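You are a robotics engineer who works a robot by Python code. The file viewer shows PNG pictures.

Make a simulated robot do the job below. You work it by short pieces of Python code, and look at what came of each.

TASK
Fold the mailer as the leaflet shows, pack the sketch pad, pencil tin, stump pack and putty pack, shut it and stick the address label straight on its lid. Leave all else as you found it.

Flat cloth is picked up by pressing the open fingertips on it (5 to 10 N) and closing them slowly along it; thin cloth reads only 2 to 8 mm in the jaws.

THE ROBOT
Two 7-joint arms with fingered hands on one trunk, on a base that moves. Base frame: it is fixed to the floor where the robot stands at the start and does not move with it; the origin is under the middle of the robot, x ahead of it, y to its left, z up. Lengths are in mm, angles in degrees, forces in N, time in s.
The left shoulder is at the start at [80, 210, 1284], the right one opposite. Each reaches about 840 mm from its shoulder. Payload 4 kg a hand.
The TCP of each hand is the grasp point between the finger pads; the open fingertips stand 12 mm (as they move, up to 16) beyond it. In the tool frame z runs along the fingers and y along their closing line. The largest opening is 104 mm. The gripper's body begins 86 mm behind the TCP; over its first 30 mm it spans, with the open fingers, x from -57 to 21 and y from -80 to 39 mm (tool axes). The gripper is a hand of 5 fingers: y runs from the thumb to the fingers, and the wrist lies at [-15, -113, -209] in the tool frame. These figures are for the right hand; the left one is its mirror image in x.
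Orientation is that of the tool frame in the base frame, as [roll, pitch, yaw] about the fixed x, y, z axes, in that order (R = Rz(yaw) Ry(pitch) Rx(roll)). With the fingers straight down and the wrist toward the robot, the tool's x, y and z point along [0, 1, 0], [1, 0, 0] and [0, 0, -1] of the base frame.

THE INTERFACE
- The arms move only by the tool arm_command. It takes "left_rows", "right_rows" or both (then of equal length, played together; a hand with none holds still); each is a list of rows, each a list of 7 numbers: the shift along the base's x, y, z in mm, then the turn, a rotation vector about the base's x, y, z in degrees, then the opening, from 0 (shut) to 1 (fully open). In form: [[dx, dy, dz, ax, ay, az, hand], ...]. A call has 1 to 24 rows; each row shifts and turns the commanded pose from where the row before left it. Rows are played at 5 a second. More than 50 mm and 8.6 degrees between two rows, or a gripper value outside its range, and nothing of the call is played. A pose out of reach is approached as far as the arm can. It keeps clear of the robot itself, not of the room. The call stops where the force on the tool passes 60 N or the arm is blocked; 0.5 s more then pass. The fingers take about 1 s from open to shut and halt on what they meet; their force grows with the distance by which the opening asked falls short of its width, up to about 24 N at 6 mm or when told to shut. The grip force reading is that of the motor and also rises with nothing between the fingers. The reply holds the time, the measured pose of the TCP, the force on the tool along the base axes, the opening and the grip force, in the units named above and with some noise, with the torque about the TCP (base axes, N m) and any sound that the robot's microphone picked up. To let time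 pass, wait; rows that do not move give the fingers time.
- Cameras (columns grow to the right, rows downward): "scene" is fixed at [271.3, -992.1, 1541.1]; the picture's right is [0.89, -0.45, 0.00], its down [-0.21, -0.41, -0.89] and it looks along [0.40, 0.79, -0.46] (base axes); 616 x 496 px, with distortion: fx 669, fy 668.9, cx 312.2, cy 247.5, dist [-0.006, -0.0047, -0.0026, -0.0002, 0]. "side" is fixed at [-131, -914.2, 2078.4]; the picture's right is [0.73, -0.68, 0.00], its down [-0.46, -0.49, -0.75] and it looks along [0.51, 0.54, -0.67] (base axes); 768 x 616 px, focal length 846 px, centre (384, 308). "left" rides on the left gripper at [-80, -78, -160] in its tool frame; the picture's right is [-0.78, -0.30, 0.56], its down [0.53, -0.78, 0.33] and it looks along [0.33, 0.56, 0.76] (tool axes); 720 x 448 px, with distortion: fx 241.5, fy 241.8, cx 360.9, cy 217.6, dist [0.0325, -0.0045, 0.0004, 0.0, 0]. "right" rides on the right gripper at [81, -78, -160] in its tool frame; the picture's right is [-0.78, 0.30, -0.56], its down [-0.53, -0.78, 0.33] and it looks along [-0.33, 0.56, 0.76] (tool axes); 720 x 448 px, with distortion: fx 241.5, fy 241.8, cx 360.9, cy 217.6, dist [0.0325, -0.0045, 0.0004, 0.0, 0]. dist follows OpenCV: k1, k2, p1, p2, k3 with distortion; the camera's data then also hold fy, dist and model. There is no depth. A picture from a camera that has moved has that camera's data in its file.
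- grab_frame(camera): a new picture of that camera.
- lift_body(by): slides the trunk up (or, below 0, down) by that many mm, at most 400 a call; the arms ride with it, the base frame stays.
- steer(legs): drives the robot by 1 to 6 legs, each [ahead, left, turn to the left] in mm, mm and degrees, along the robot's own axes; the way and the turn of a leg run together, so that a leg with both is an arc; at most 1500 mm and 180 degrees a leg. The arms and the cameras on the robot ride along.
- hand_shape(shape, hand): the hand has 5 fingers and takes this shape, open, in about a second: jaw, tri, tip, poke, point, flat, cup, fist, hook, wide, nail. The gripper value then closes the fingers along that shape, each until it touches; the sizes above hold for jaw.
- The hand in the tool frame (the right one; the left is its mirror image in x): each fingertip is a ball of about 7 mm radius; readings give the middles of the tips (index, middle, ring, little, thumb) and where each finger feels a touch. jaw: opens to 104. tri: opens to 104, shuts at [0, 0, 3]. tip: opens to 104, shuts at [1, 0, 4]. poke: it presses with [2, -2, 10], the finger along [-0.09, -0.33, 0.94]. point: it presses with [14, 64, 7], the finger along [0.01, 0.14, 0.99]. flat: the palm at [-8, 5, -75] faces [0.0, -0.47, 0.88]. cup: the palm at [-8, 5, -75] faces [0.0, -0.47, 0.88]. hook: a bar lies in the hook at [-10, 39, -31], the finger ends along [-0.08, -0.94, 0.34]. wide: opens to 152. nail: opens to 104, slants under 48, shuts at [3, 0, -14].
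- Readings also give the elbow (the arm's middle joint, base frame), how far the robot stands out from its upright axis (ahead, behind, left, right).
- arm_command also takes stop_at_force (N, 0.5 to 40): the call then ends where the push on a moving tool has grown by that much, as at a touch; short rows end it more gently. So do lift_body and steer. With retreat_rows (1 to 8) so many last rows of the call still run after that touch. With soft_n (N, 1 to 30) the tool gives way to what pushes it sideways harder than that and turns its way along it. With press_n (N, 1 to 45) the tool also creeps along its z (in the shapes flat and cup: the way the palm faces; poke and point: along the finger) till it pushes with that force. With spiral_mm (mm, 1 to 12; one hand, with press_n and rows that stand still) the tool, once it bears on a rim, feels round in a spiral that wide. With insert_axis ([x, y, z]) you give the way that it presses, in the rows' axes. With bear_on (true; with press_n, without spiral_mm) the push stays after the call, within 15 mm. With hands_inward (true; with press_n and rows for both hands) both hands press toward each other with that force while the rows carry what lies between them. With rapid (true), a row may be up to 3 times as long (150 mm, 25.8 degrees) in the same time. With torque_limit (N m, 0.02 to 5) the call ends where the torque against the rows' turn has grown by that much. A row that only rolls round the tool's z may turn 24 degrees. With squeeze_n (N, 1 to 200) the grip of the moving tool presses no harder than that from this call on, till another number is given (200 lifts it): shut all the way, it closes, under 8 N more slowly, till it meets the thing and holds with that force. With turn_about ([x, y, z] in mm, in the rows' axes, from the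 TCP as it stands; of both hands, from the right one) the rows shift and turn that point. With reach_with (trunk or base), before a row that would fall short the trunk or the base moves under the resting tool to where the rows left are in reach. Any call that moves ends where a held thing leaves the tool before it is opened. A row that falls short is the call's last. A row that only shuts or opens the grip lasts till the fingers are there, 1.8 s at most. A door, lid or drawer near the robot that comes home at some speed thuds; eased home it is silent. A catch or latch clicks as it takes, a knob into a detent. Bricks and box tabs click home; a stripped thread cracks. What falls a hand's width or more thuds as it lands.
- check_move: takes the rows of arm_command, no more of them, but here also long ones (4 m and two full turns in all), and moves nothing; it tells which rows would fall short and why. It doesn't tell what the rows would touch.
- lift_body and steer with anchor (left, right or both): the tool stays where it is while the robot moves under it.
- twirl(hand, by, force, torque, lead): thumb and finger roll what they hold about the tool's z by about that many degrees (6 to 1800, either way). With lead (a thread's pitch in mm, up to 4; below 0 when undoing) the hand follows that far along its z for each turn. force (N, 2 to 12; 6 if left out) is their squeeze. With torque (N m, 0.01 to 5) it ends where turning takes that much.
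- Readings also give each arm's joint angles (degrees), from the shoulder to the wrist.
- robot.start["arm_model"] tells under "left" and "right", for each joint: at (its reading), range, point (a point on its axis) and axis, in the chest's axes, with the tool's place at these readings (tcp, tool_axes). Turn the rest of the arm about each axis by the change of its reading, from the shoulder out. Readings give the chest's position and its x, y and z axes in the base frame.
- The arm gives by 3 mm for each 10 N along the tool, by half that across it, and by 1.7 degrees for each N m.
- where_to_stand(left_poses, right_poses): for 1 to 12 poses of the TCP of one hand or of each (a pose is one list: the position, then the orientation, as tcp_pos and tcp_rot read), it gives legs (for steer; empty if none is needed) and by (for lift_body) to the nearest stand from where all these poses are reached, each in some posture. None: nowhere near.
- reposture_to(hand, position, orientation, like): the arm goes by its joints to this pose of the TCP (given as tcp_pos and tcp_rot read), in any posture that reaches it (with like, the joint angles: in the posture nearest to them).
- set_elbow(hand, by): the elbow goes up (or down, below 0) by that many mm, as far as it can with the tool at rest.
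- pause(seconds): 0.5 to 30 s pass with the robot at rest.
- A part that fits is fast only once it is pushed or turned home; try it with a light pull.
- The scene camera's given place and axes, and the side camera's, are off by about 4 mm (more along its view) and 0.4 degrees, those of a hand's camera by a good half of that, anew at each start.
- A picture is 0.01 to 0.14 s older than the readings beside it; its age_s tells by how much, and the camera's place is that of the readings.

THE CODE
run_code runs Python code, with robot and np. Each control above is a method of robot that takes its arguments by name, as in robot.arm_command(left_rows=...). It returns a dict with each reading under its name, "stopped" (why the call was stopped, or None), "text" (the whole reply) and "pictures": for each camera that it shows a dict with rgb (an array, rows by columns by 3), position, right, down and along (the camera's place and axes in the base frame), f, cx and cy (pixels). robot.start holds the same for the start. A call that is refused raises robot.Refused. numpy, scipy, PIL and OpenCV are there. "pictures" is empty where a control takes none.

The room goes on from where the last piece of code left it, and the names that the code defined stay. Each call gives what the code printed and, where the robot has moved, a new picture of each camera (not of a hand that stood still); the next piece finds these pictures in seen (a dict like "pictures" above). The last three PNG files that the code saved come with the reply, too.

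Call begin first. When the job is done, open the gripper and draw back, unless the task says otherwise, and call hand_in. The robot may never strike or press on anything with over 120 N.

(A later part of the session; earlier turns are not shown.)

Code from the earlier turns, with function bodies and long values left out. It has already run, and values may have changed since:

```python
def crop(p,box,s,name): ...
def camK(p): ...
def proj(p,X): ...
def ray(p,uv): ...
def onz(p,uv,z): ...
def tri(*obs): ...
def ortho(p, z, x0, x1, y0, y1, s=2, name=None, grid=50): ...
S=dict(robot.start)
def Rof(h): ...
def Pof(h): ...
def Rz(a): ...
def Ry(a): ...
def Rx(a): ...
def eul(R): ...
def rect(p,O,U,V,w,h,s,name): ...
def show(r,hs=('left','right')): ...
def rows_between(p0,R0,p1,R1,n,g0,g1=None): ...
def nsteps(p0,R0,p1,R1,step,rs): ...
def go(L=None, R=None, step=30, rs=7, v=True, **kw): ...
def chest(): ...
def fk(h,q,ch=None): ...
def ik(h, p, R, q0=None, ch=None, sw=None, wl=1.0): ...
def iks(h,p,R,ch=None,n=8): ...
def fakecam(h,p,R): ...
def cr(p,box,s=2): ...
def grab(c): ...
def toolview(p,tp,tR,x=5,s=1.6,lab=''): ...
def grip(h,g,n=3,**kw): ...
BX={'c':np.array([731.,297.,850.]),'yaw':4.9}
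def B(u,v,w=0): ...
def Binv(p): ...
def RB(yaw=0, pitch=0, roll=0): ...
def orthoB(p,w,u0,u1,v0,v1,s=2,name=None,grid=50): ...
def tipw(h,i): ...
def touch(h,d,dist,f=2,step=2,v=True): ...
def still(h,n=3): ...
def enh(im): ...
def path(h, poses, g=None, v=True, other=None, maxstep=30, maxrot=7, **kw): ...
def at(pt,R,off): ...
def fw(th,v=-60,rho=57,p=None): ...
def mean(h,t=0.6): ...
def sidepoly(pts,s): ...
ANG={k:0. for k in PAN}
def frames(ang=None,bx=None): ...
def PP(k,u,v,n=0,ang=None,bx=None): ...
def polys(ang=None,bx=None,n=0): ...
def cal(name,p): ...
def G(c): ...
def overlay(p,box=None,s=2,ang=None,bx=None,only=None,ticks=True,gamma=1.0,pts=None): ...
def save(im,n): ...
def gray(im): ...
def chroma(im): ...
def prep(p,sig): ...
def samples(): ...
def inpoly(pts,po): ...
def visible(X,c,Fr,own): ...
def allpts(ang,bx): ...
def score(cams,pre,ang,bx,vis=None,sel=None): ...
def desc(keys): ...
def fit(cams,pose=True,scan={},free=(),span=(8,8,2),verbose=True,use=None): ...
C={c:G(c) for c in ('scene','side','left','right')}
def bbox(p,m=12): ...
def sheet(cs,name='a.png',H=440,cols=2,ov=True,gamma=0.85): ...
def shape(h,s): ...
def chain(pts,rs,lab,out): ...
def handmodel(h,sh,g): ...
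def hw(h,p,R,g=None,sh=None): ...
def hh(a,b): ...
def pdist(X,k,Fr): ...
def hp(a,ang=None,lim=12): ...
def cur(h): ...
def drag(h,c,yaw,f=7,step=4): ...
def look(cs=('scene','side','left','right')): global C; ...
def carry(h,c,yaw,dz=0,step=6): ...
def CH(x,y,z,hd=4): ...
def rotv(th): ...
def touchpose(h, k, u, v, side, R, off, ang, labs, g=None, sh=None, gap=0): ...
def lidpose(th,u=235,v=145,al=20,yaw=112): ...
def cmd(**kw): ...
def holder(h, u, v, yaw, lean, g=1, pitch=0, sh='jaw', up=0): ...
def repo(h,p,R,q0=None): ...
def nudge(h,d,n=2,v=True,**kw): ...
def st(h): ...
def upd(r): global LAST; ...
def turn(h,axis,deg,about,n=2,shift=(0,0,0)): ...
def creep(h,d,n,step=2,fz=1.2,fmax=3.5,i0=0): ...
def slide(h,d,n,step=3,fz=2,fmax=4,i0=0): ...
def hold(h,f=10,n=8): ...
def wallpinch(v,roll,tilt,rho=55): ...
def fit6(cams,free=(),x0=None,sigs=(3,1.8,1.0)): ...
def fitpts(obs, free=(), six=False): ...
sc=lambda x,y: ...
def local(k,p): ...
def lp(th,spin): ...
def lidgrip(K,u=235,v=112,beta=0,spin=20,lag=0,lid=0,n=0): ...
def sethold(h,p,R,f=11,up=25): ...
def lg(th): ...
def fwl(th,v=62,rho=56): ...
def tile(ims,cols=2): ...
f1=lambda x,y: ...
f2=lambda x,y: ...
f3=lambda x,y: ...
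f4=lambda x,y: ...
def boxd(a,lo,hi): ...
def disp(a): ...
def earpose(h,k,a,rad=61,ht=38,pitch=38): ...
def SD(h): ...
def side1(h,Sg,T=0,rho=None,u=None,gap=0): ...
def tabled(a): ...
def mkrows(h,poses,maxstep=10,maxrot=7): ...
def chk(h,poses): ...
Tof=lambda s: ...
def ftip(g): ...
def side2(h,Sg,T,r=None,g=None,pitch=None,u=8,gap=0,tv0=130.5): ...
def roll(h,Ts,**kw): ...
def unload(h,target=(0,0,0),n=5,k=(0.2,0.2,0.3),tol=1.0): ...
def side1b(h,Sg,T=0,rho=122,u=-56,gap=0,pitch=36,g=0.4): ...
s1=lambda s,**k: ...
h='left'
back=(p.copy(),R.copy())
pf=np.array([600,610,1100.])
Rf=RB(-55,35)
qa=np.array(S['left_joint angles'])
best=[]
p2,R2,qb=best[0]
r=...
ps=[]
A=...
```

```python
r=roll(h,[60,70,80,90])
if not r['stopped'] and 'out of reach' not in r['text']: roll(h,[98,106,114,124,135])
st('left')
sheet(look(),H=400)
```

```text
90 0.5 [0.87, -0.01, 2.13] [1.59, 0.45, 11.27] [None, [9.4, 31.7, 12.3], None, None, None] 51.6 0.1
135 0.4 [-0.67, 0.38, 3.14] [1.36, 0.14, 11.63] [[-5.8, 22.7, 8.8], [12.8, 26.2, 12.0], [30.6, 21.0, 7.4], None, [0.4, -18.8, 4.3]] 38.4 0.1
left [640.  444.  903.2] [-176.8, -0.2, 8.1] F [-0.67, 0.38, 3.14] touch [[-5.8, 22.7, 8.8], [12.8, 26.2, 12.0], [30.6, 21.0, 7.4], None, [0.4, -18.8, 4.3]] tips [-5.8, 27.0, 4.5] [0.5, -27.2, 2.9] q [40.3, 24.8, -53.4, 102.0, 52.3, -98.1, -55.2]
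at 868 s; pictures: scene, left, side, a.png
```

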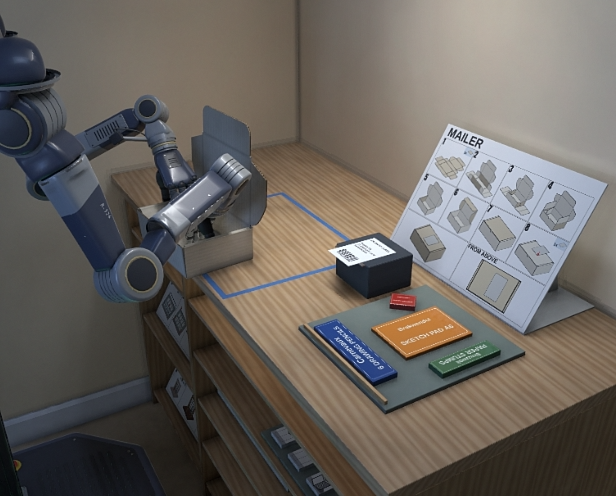

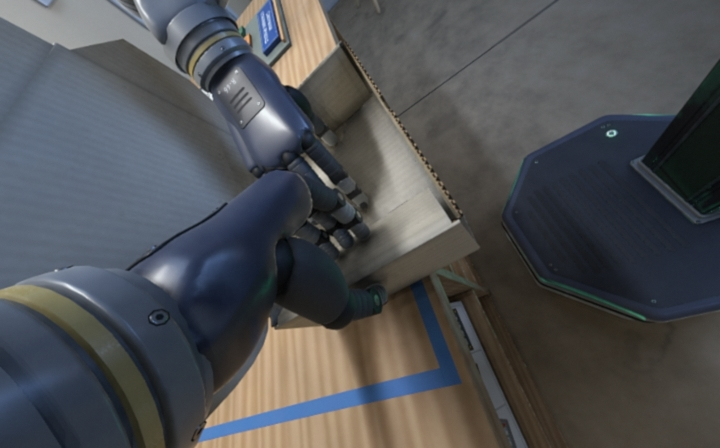

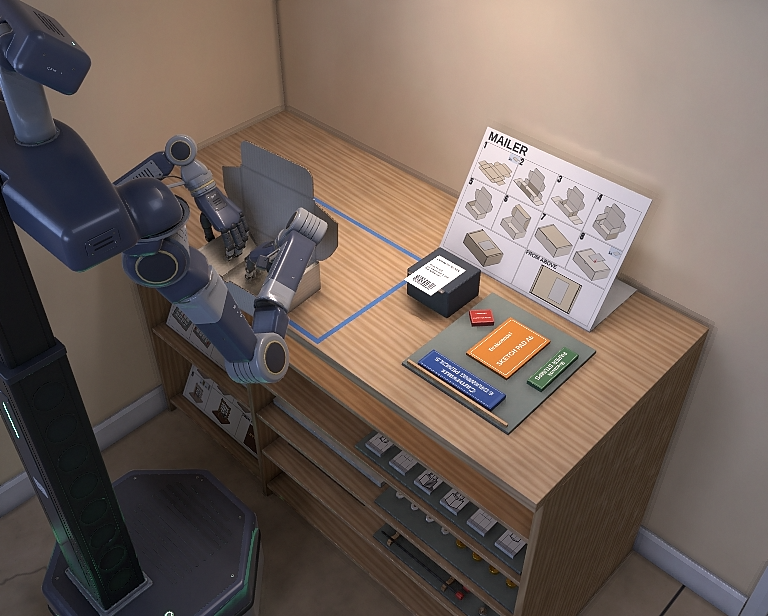

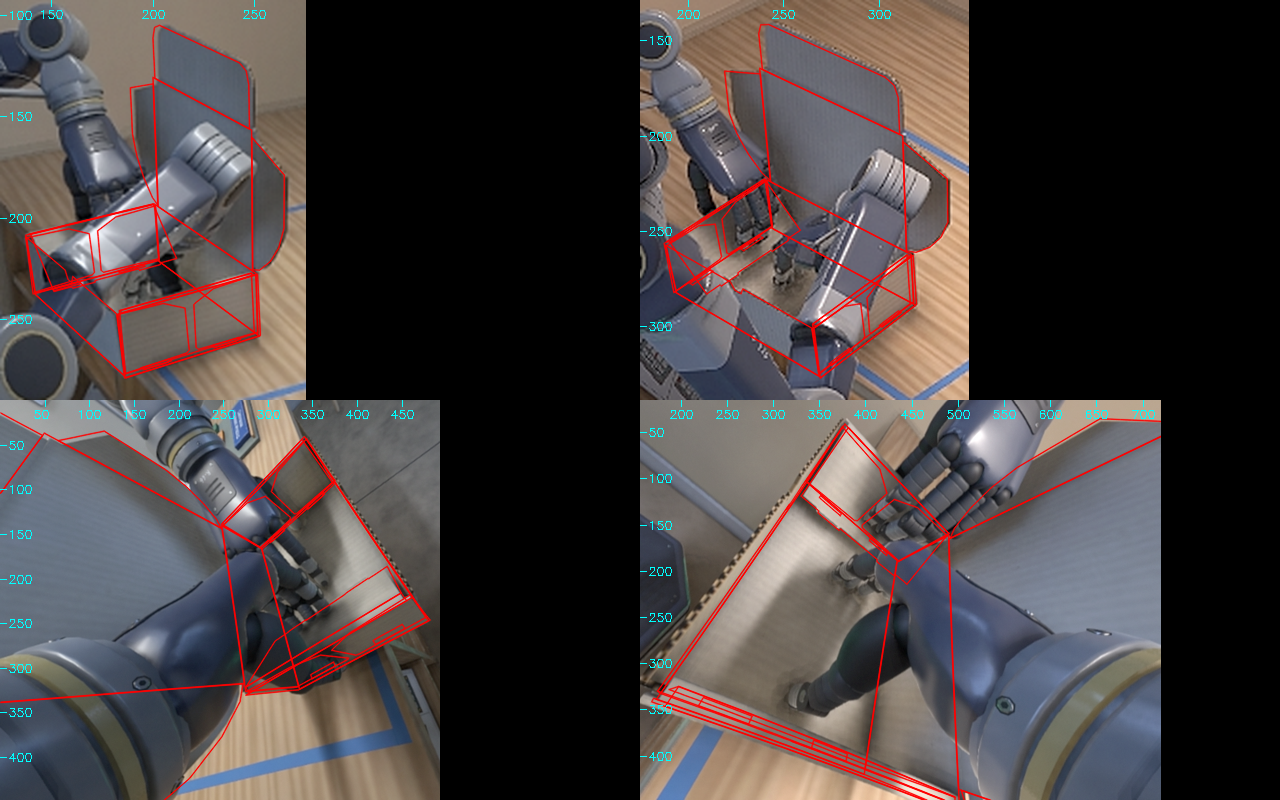

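```python
roll(h,[143,151]); 
roll(h,[159])
unload(h)
grip(h,0,6,squeeze_n=200); print(mean(h),S['left_gripper_width'],S['left_gripper_force'],LAST.get('left_touch'))
unload(h); st('left'); st('right'); print(Binv(Pof(h)))
sheet(look(),H=400)
```

```text
151 0.31 [0.58, 0.78, 1.65] [0.52, 0.21, 11.07] [[-6.2, 16.5, 7.5], None, [27.4, 15.0, 3.3], None, [0.1, -15.0, 2.2]] 29.9 1.5
159 0.26 [-1.17, 0.09, 2.6] [0.3, 0.27, 11.68] [[-6.2, 16.3, 5.9], None, None, None, [-0.1, -12.7, 1.6]] 27.9 2.3
unload left [637.5 450.5 887.4] [0.98, -0.41, 0.8] 25.5 0.9
[-1.3, 3.76, 0.15] 20.9 24.4 [[-6.2, 11.9, 5.4], [10.8, 12.9, 5.1], [27.6, 10.8, 1.5], None, [-0.3, -11.4, 1.7]]
unload left [637.1 457.4 887.8] [0.08, 3.34, 0.19] 16.5 24.0
left [637.1 457.4 887.8] [-177.3, 0.2, 8.7] F [0.08, 3.34, 0.19] touch [[-5.7, 10.1, 4.4], [11.2, 10.1, 4.0], [27.1, 9.3, 0.4], None, [-1.4, -7.8, 2.8]] tips [-6.1, 13.7, 3.8] [-1.2, -12.8, 1.9] q [43.4, 22.0, -53.5, 100.8, 51.1, -97.8, -59.6]
right [661.2 307.9 862.5] [178.5, 0.4, -171.5] F [-0.53, -1.55, 11.54] touch [None, [-7.8, 61.5, 11.1], None, None, [3.3, -62.2, 8.2]] tips [5.4, 57.9, 3.2] [1.9, -56.2, 0.7] q [32.2, 28.7, -56.6, 88.2, 59.7, -87.8, -65.3]
[ -2.7 116.   37.8]
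at 892 s; pictures: scene, left, side, a.png
```

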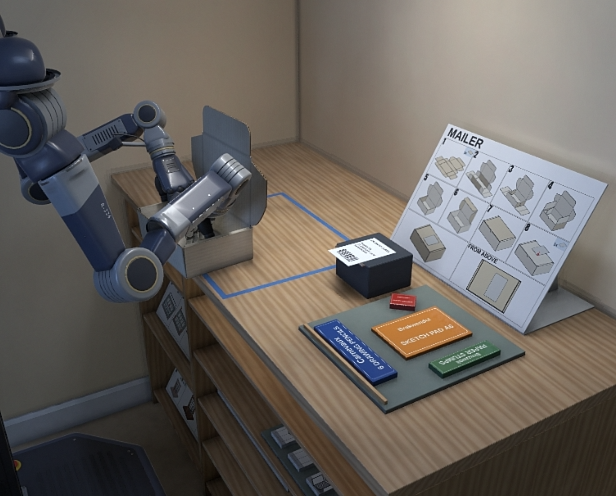

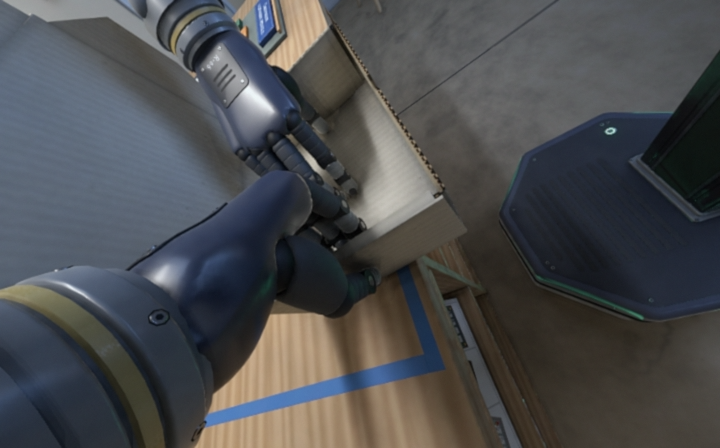

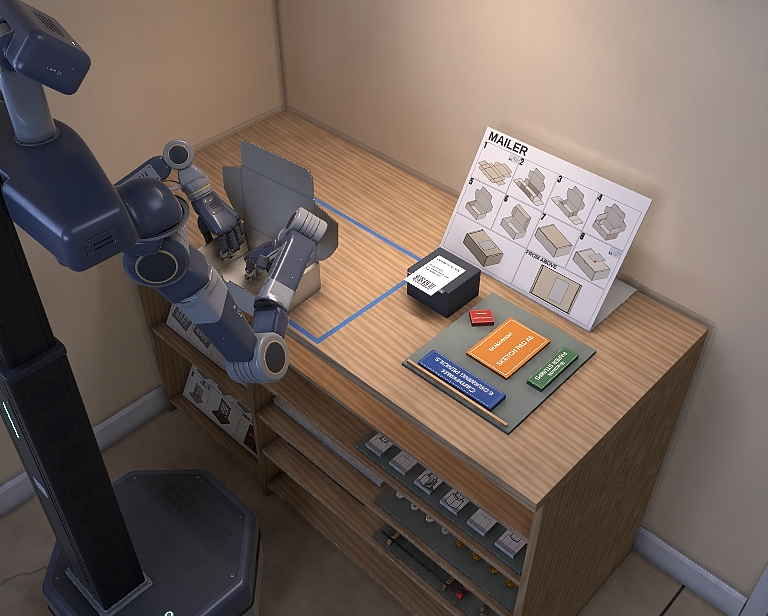

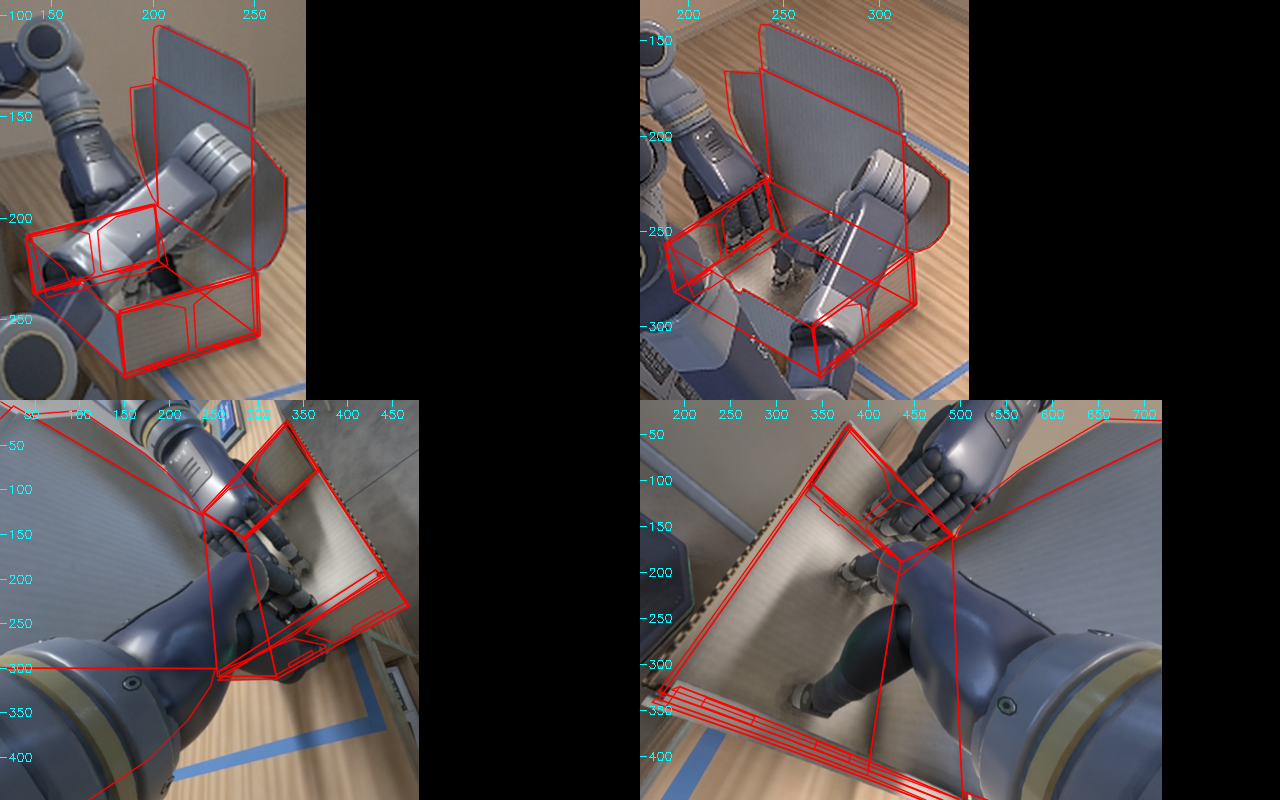

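```python
uax=Rz(BX['yaw'])@[1,0,0]
tot=0
for i in range(3):
    th=Pof(h)+Rof(h)@np.array(LAST['left_touch'][4])
    turn(h,uax,-3.5,th); tot+=3.5
    print(tot,mean(h),S['left_gripper_width'],S['left_gripper_force'],LAST.get('left_touch'),S['right_mean force'])
    if S['left_gripper_width']<11: break
print(Binv(Pof(h)))
sheet(look(),H=400)
```

```text
3.5 [-1.14, 4.83, -0.14] 14.2 24.3 [[-6.0, 7.4, 2.0], [10.5, 7.0, 2.0], None, None, [-0.4, -5.8, 1.6]] [0.25, -1.68, 11.83]
7.0 [0.05, 4.81, -0.34] 10.2 23.8 [[-6.3, 4.6, 2.7], [11.1, 5.5, 1.2], [27.1, 5.2, -1.0], [42.9, 6.4, -11.8], [-1.2, -4.2, 2.2]] [0.74, -2.88, 11.52]
[ -2.7 115.1  37.1]
at 898 s; pictures: scene, left, side, a.png
```

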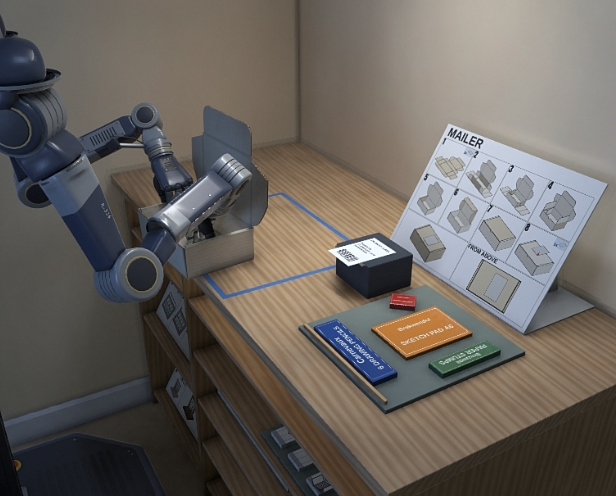

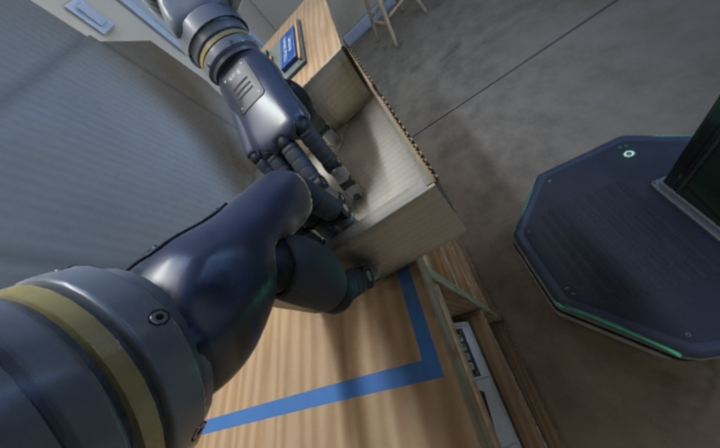

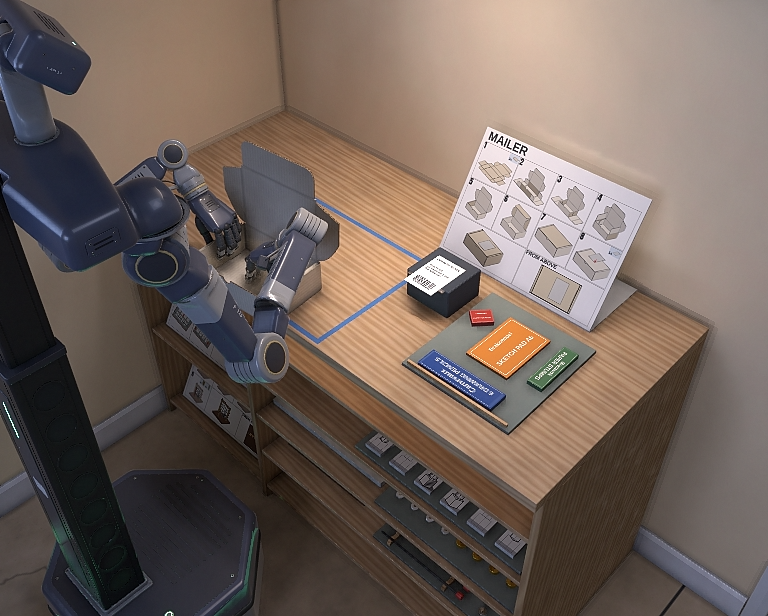

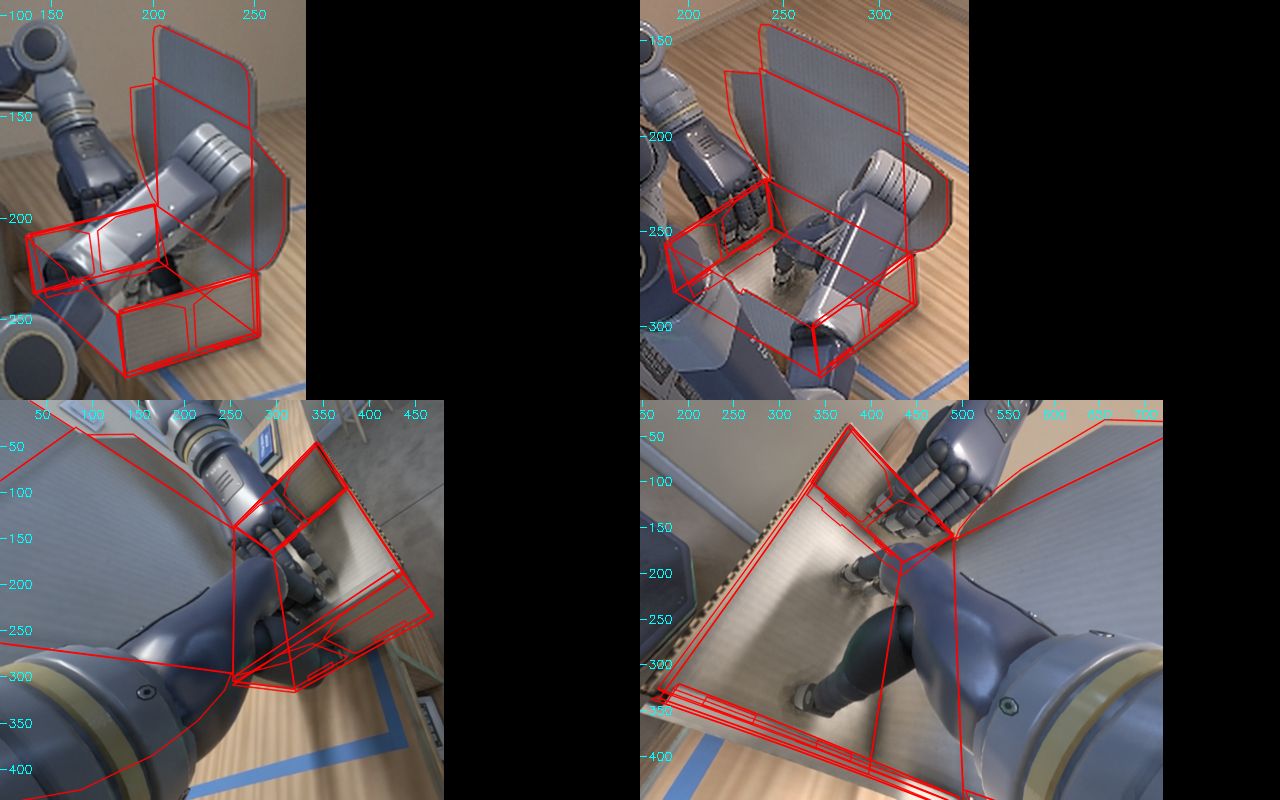

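```python
for i in range(2):
    th=Pof(h)+Rof(h)@np.array(LAST['left_touch'][4])
    turn(h,uax,3.5,th)
    print(mean(h),S['left_gripper_width'],S['left_gripper_force'],LAST.get('left_touch'),S['right_mean force'])
    if S['left_gripper_width']<8.4: break
if S['left_gripper_width']<8.8:
    grip(h,0.16,5); print(mean(h),S['left_gripper_width'],S['left_gripper_force'],LAST.get('left_touch'))
print(Binv(Pof(h)))
sheet(look(),H=400)
```

```text
[-1.61, 2.78, -0.03] 9.6 24.0 [[-6.5, 5.1, 3.0], [9.9, 4.8, 2.4], [26.4, 4.8, -0.4], [42.3, 4.3, -11.9], [-1.4, -4.0, 2.6]] [0.46, -0.47, 10.03]
[-2.23, 1.04, -0.02] 9.1 24.3 [[-7.3, 5.2, 2.8], [10.2, 5.2, 2.0], [27.1, 5.5, -1.0], [43.2, 4.4, -12.0], [-1.3, -4.1, 1.8]] [0.61, -0.88, 10.47]
[ -3.1 114.5  37.8]
at 904 s; pictures: scene, left, side, a.png
```

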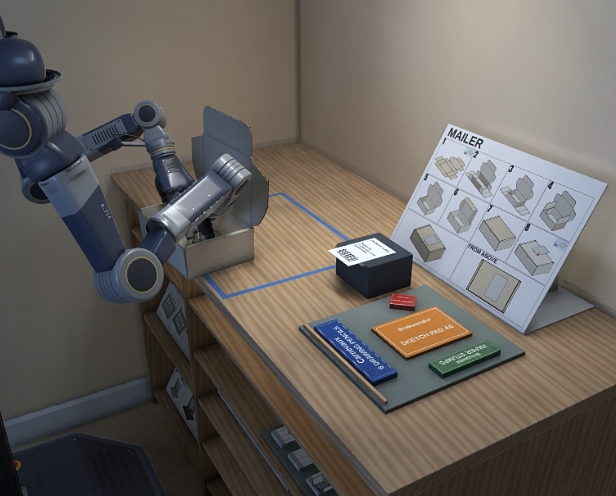

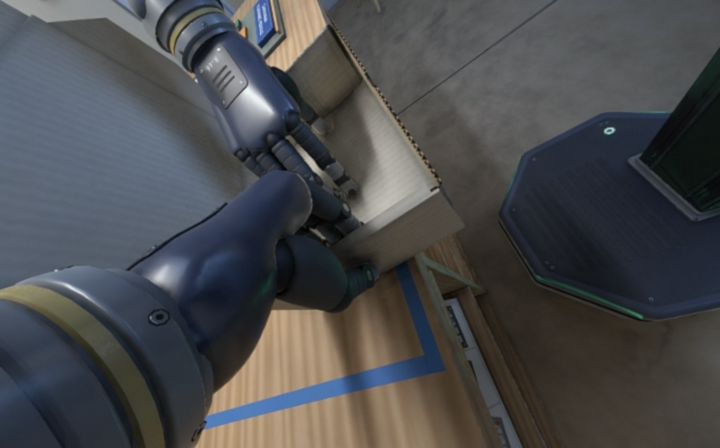

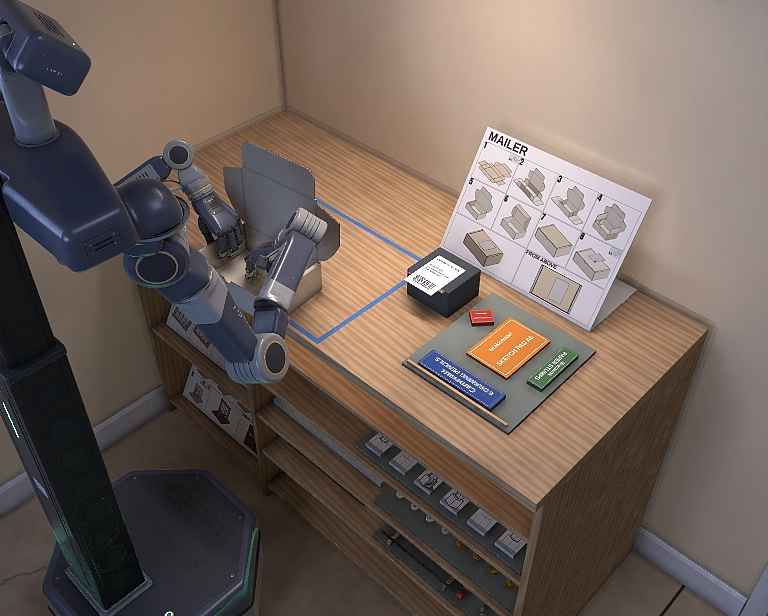

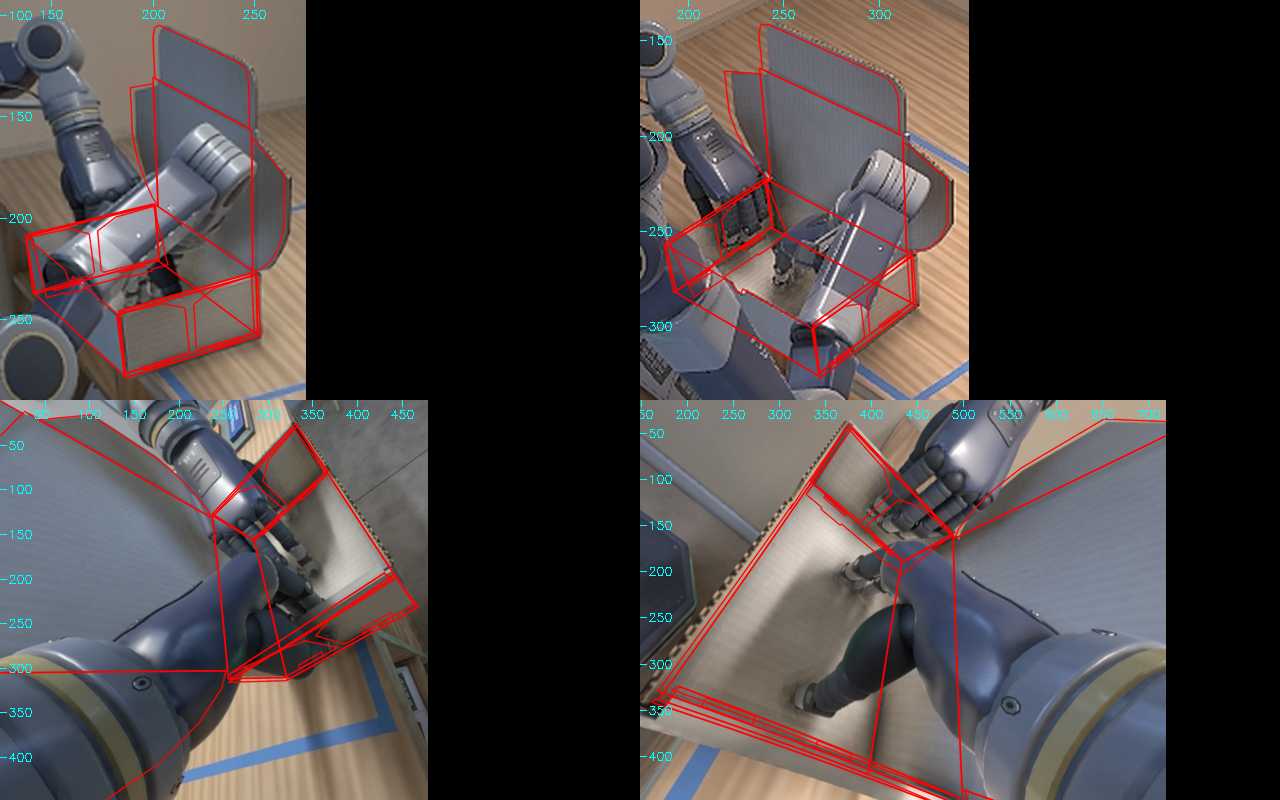

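```python
th=Pof(h)+Rof(h)@np.array(LAST['left_touch'][4])
turn(h,uax,3,th)
print(mean(h),S['left_gripper_width'],S['left_gripper_force'],LAST.get('left_touch'),S['right_mean force'])
grip(h,0.16,5); print(mean(h),S['left_gripper_width'],S['left_gripper_force'],LAST.get('left_touch'))
print(Binv(Pof(h)))
look(); save(tile([cr(C['right'],(300,0,540,220),3),cr(C['left'],(260,100,500,320),3)]),'a.png')
```

```text
[-1.76, 1.4, -0.06] 8.9 24.1 [[-6.6, 4.7, 2.7], [9.8, 4.0, 1.4], [27.6, 5.0, -0.8], [43.7, 3.1, -12.4], [-0.9, -5.6, 2.0]] [0.89, -0.32, 10.56]
!! None ['heard: click, click']
[0.13, -0.34, 0.17] 12.8 0.0 None
[ -2.2 113.8  39.1]
at 911 s; pictures: scene, left, side, a.png
```

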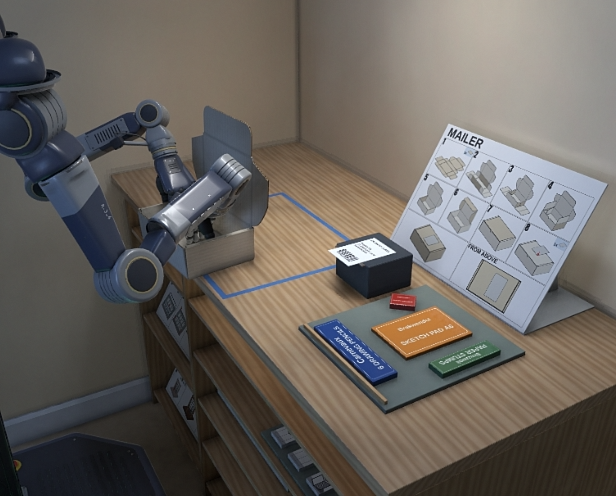

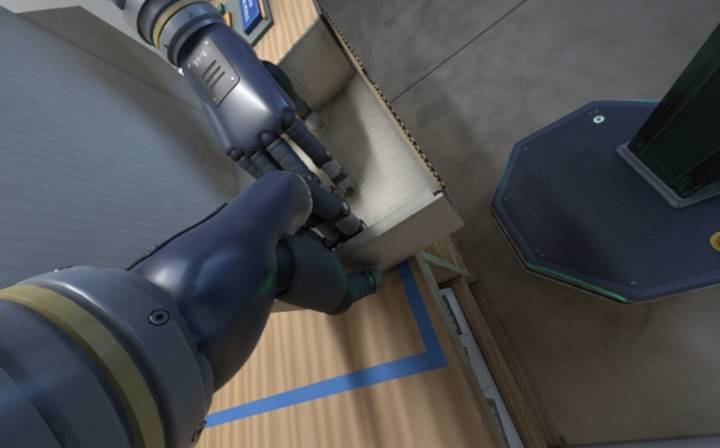

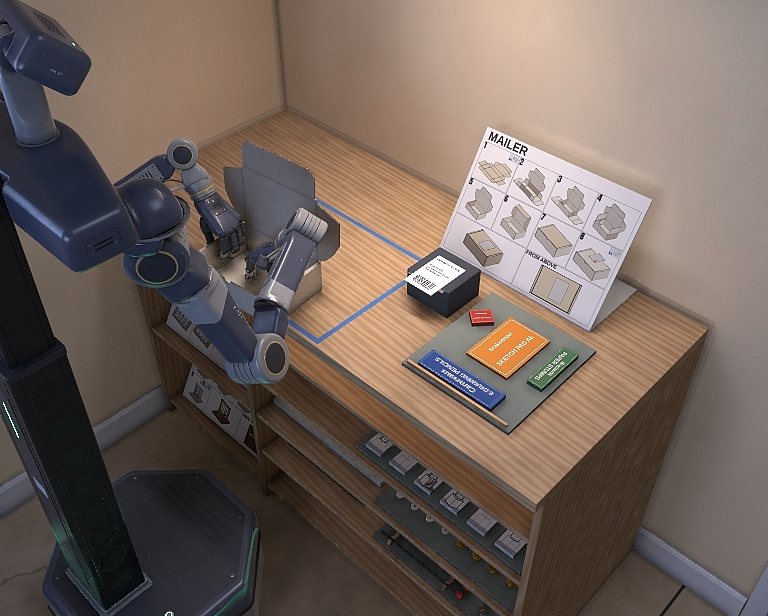

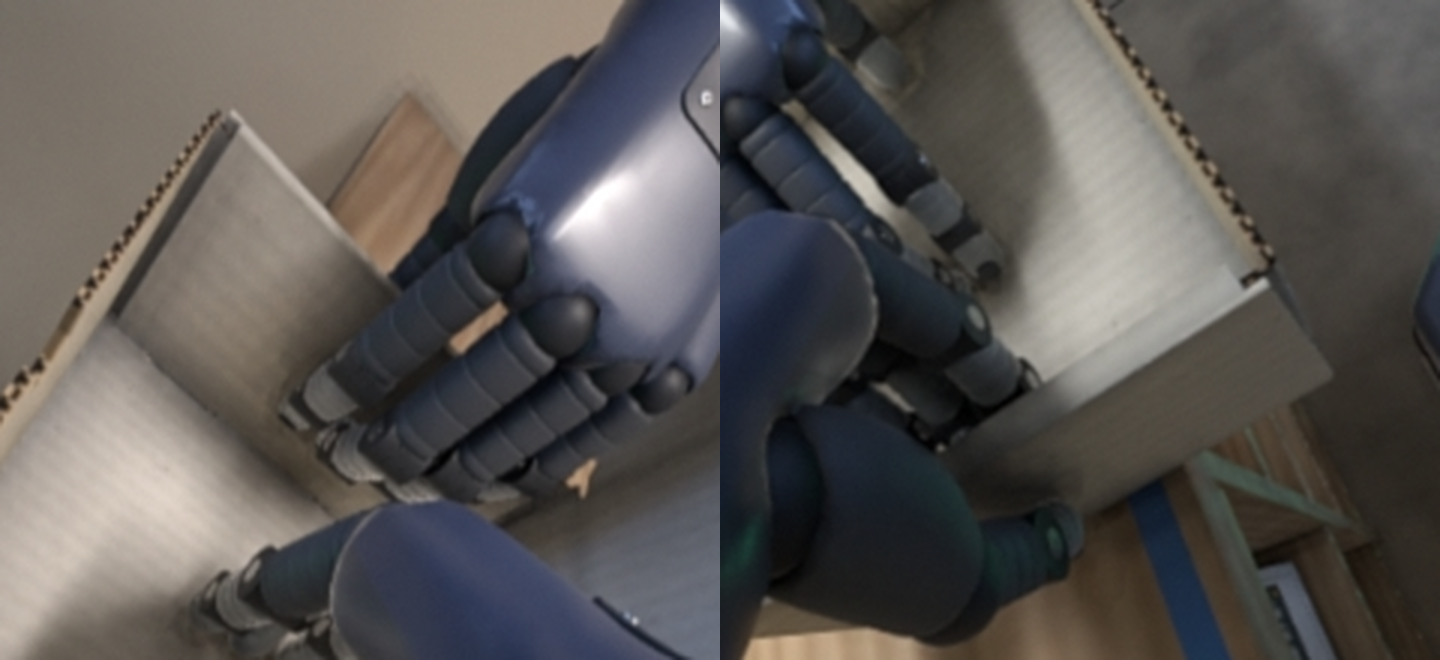

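```python
ANG.update(SL=90,PL=90,IL=90,eFL=90,eKL=90,F=90,K=90)
grip('left',0.3,4)
go(R=(Pof('right')+[0,0,10],None),step=5,v=False)
go(R=(Pof('right')+[0,0,95],None),v=False)
print(fit(look(),pose=True,free=['lid']))
print(BX,ANG['lid'])
sheet(C.values(),H=400)
```

```text
box [659.5 339.5 850. ] 8.97 {'F': 90, 'K': 90, 'lid': -4, 'eFL': 90, 'eKL': 90, 'DL': -1, 'SL': 90, 'PL': 90, 'IL': 90, 'eFR': 90, 'eKR': 90, 'SR': 90, 'PR': 90, 'IR': 90} score 300
None
{'c': array([659.5, 339.5, 850. ]), 'yaw': np.float64(8.966666666666667)} -3.5
at 917 s; pictures: scene, right, left, side, a.png
```

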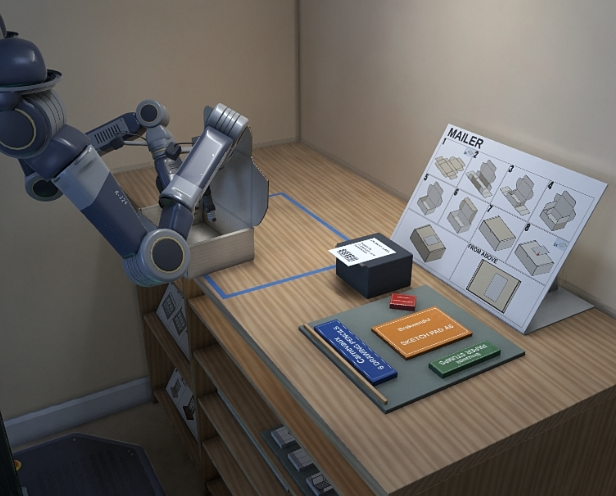

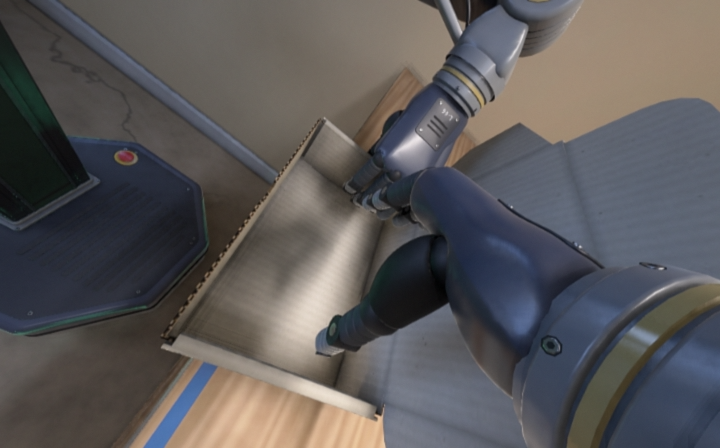

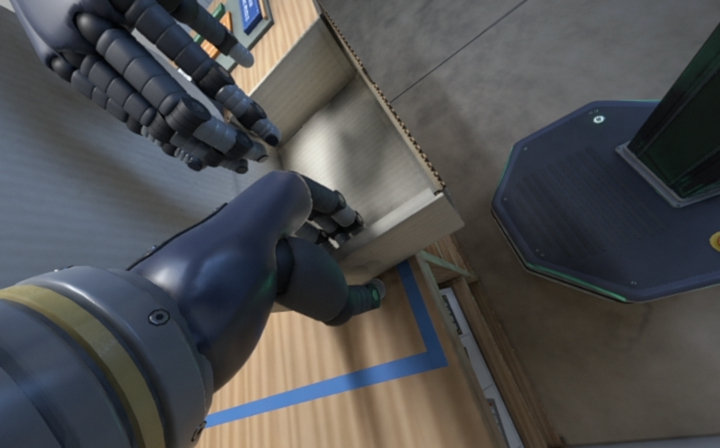

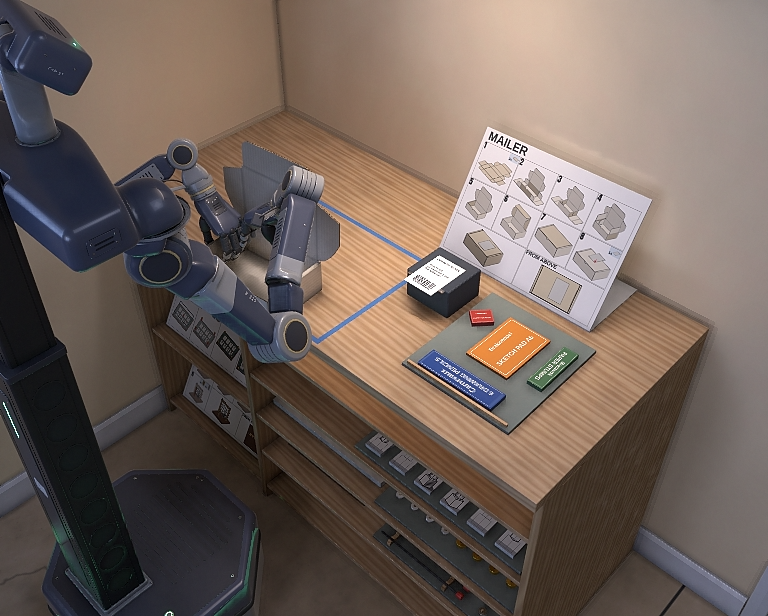

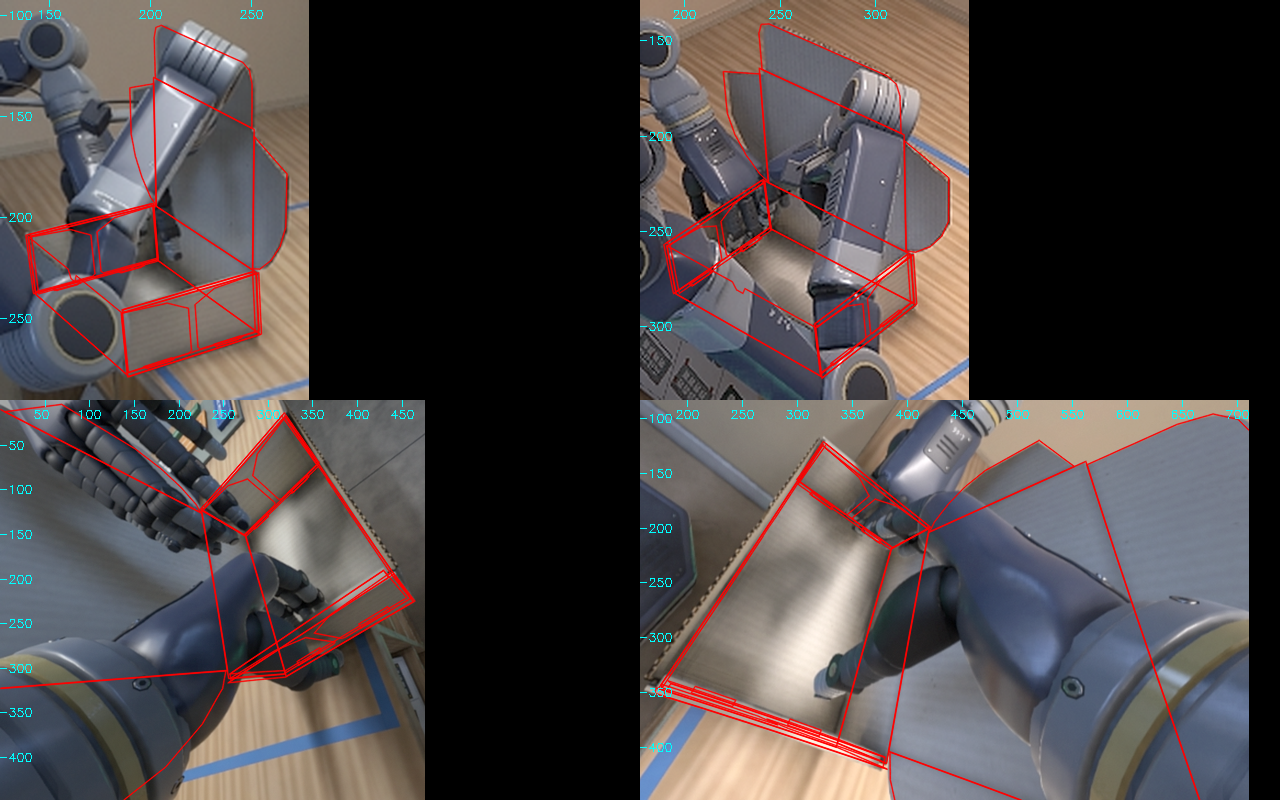

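```python
go(R=(B(0,-116,105),RB(90,0),0.35),v=False)
go(R=(B(0,-116,45),RB(90,0),0.35),L=(B(0,116,45),RB(-90,0),0.35),step=12)
z=[0,0,0,0,0,0,0]
cmd(left_rows=[z]*6,right_rows=[z]*6,squeeze_n=10)
print(mean('left'),S['right_mean force'],S['left_gripper_width'],S['right_gripper_width'])
def carry2(c,yaw,dz=0,step=10):
    dy=yaw-BX['yaw']; c=np.array([c[0],c[1],850.])
    T={h:(c+Rz(dy)@(Pof(h)-BX['c'])+[0,0,dz],Rz(dy)@Rof(h)) for h in ('left','right')}
    r=go(L=T['left'],R=T['right'],step=step,rs=1.5); BX['c']=c; BX['yaw']=yaw
    return r
if S['left_gripper_width']>5 and S['right_gripper_width']>5:
    carry2(BX['c'],BX['yaw'],4)
    carry2((730,315),2.0)
    carry2(BX['c'],BX['yaw'],-4,step=2)
    print(mean('left'),S['right_mean force'])
    z=[0,0,0,0,0,0,0.35]
    cmd(left_rows=[z]*4,right_rows=[z]*4,squeeze_n=200)
    go(L=(Pof('left')+[0,0,70],None),R=(Pof('right')+[0,0,70],None),step=20)
fit(look(),pose=True,free=['lid','F'])
sheet(C.values(),H=400)
```

```text
L p=[640.3, 453.4, 893.3] rot=[179.9, 0.0, 9.1] F=[0.2, 0.4, -0.9] w=36.6 g=0.1
R p=[678.1, 223.1, 895.9] rot=[-179.7, -0.2, -171.2] F=[0.2, 0.5, 1.2] w=35.7 g=0.0
t=921.6 stopped=None left joints allow a turn about the tool's z of: [160.0, -130.0] | right joints allow a turn about the tool's z of: [150.0, -140.0]
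[0.92, -2.42, 0.58] [-0.76, 2.13, -0.54] 5.7 6.6
L p=[639.5, 454.1, 897.5] rot=[180.0, 0.1, 9.0] F=[0.1, -1.6, -0.3] w=4.8 g=10.0
R p=[678.6, 223.9, 899.5] rot=[-179.6, -0.3, -171.0] F=[-1.7, 2.6, -0.2] w=6.5 g=10.3
t=926.1 stopped=None left_touch: [[-6.8, 3.7, 4.3], [10.5, 4.5, 2.8], [27.3, 3.8, 0.0], [41.7, 4.2, -12.4], [0.0, -5.7, 2.8]] | right_touch: [[6.0, 3.7, 3.7], [-11.0, 4.3, 4.1], [-26.6, 3.5, 1.0], [-43.4, 2.7, -11.7], [0.5, -5.9, 3.0]] | left joints allow a turn about the tool's z of: [160.0, -130.0] | right joints allow a turn about the tool's z of: [150.0, -140.0]
L p=[725.8, 430.3, 898.2] rot=[179.7, 0.3, 1.9] F=[0.3, -2.3, -0.1] w=3.8 g=10.0
R p=[735.9, 197.3, 899.8] rot=[179.9, -0.3, -178.1] F=[0.2, 2.5, -0.1] w=4.9 g=9.8
t=928.4 stopped=None left_touch: [[-6.4, 4.1, 4.1], [11.0, 3.7, 2.7], [28.3, 4.2, -0.2], [42.5, 3.7, -11.1], [-0.2, -6.5, 3.2]] | right_touch: [[5.9, 3.9, 4.1], [-10.4, 4.4, 3.7], [-28.0, 4.6, -0.4], [-41.8, 4.5, -12.7], [0.0, -5.5, 3.1]] | left joints allow a turn about the tool's z of: [120.0, -150.0] | right joints allow a turn about the tool's z of: [150.0, -120.0]
L p=[724.7, 430.3, 894.4] rot=[179.8, 0.2, 2.0] F=[0.9, -1.4, 0.6] w=3.8 g=10.4
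R p=[735.9, 197.1, 896.0] rot=[179.9, -0.3, -178.2] F=[0.1, 2.2, -0.4] w=4.9 g=9.7
t=929.1 stopped=None left_touch: [[-6.5, 3.7, 3.6], [10.9, 3.9, 2.9], [28.1, 4.1, 0.0], [42.2, 3.5, -11.6], [0.2, -5.2, 3.0]] | right_touch: [[5.4, 4.7, 3.7], [-10.8, 4.0, 4.7], [-27.5, 4.2, 0.2], [-41.3, 4.9, -13.6], [-0.4, -6.5, 3.1]] | left joints allow a turn about the tool's z of: [120.0, -150.0] | right joints allow a turn about the tool's z of: [150.0, -120.0]
[0.7, -2.09, 0.95] [-0.33, 1.88, -0.3]
L p=[724.3, 431.2, 963.9] rot=[179.9, 0.2, 2.2] F=[0.4, -0.2, 0.2] w=34.4 g=0.1
R p=[736.3, 197.0, 966.8] rot=[-180.0, -0.3, -178.3] F=[-0.1, -0.2, 0.2] w=35.9 g=0.1
t=932.8 stopped=None left joints allow a turn about the tool's z of: [130.0, -130.0] | right joints allow a turn about the tool's z of: [130.0, -130.0]
box [729. 316. 850.] 2.33 {'F': 90, 'K': 90, 'lid': -4, 'eFL': 90, 'eKL': 90, 'DL': -1, 'SL': 90, 'PL': 90, 'IL': 90, 'eFR': 90, 'eKR': 90, 'SR': 90, 'PR': 90, 'IR': 90} score 448
at 933 s; pictures: scene, right, left, side, a.png
```

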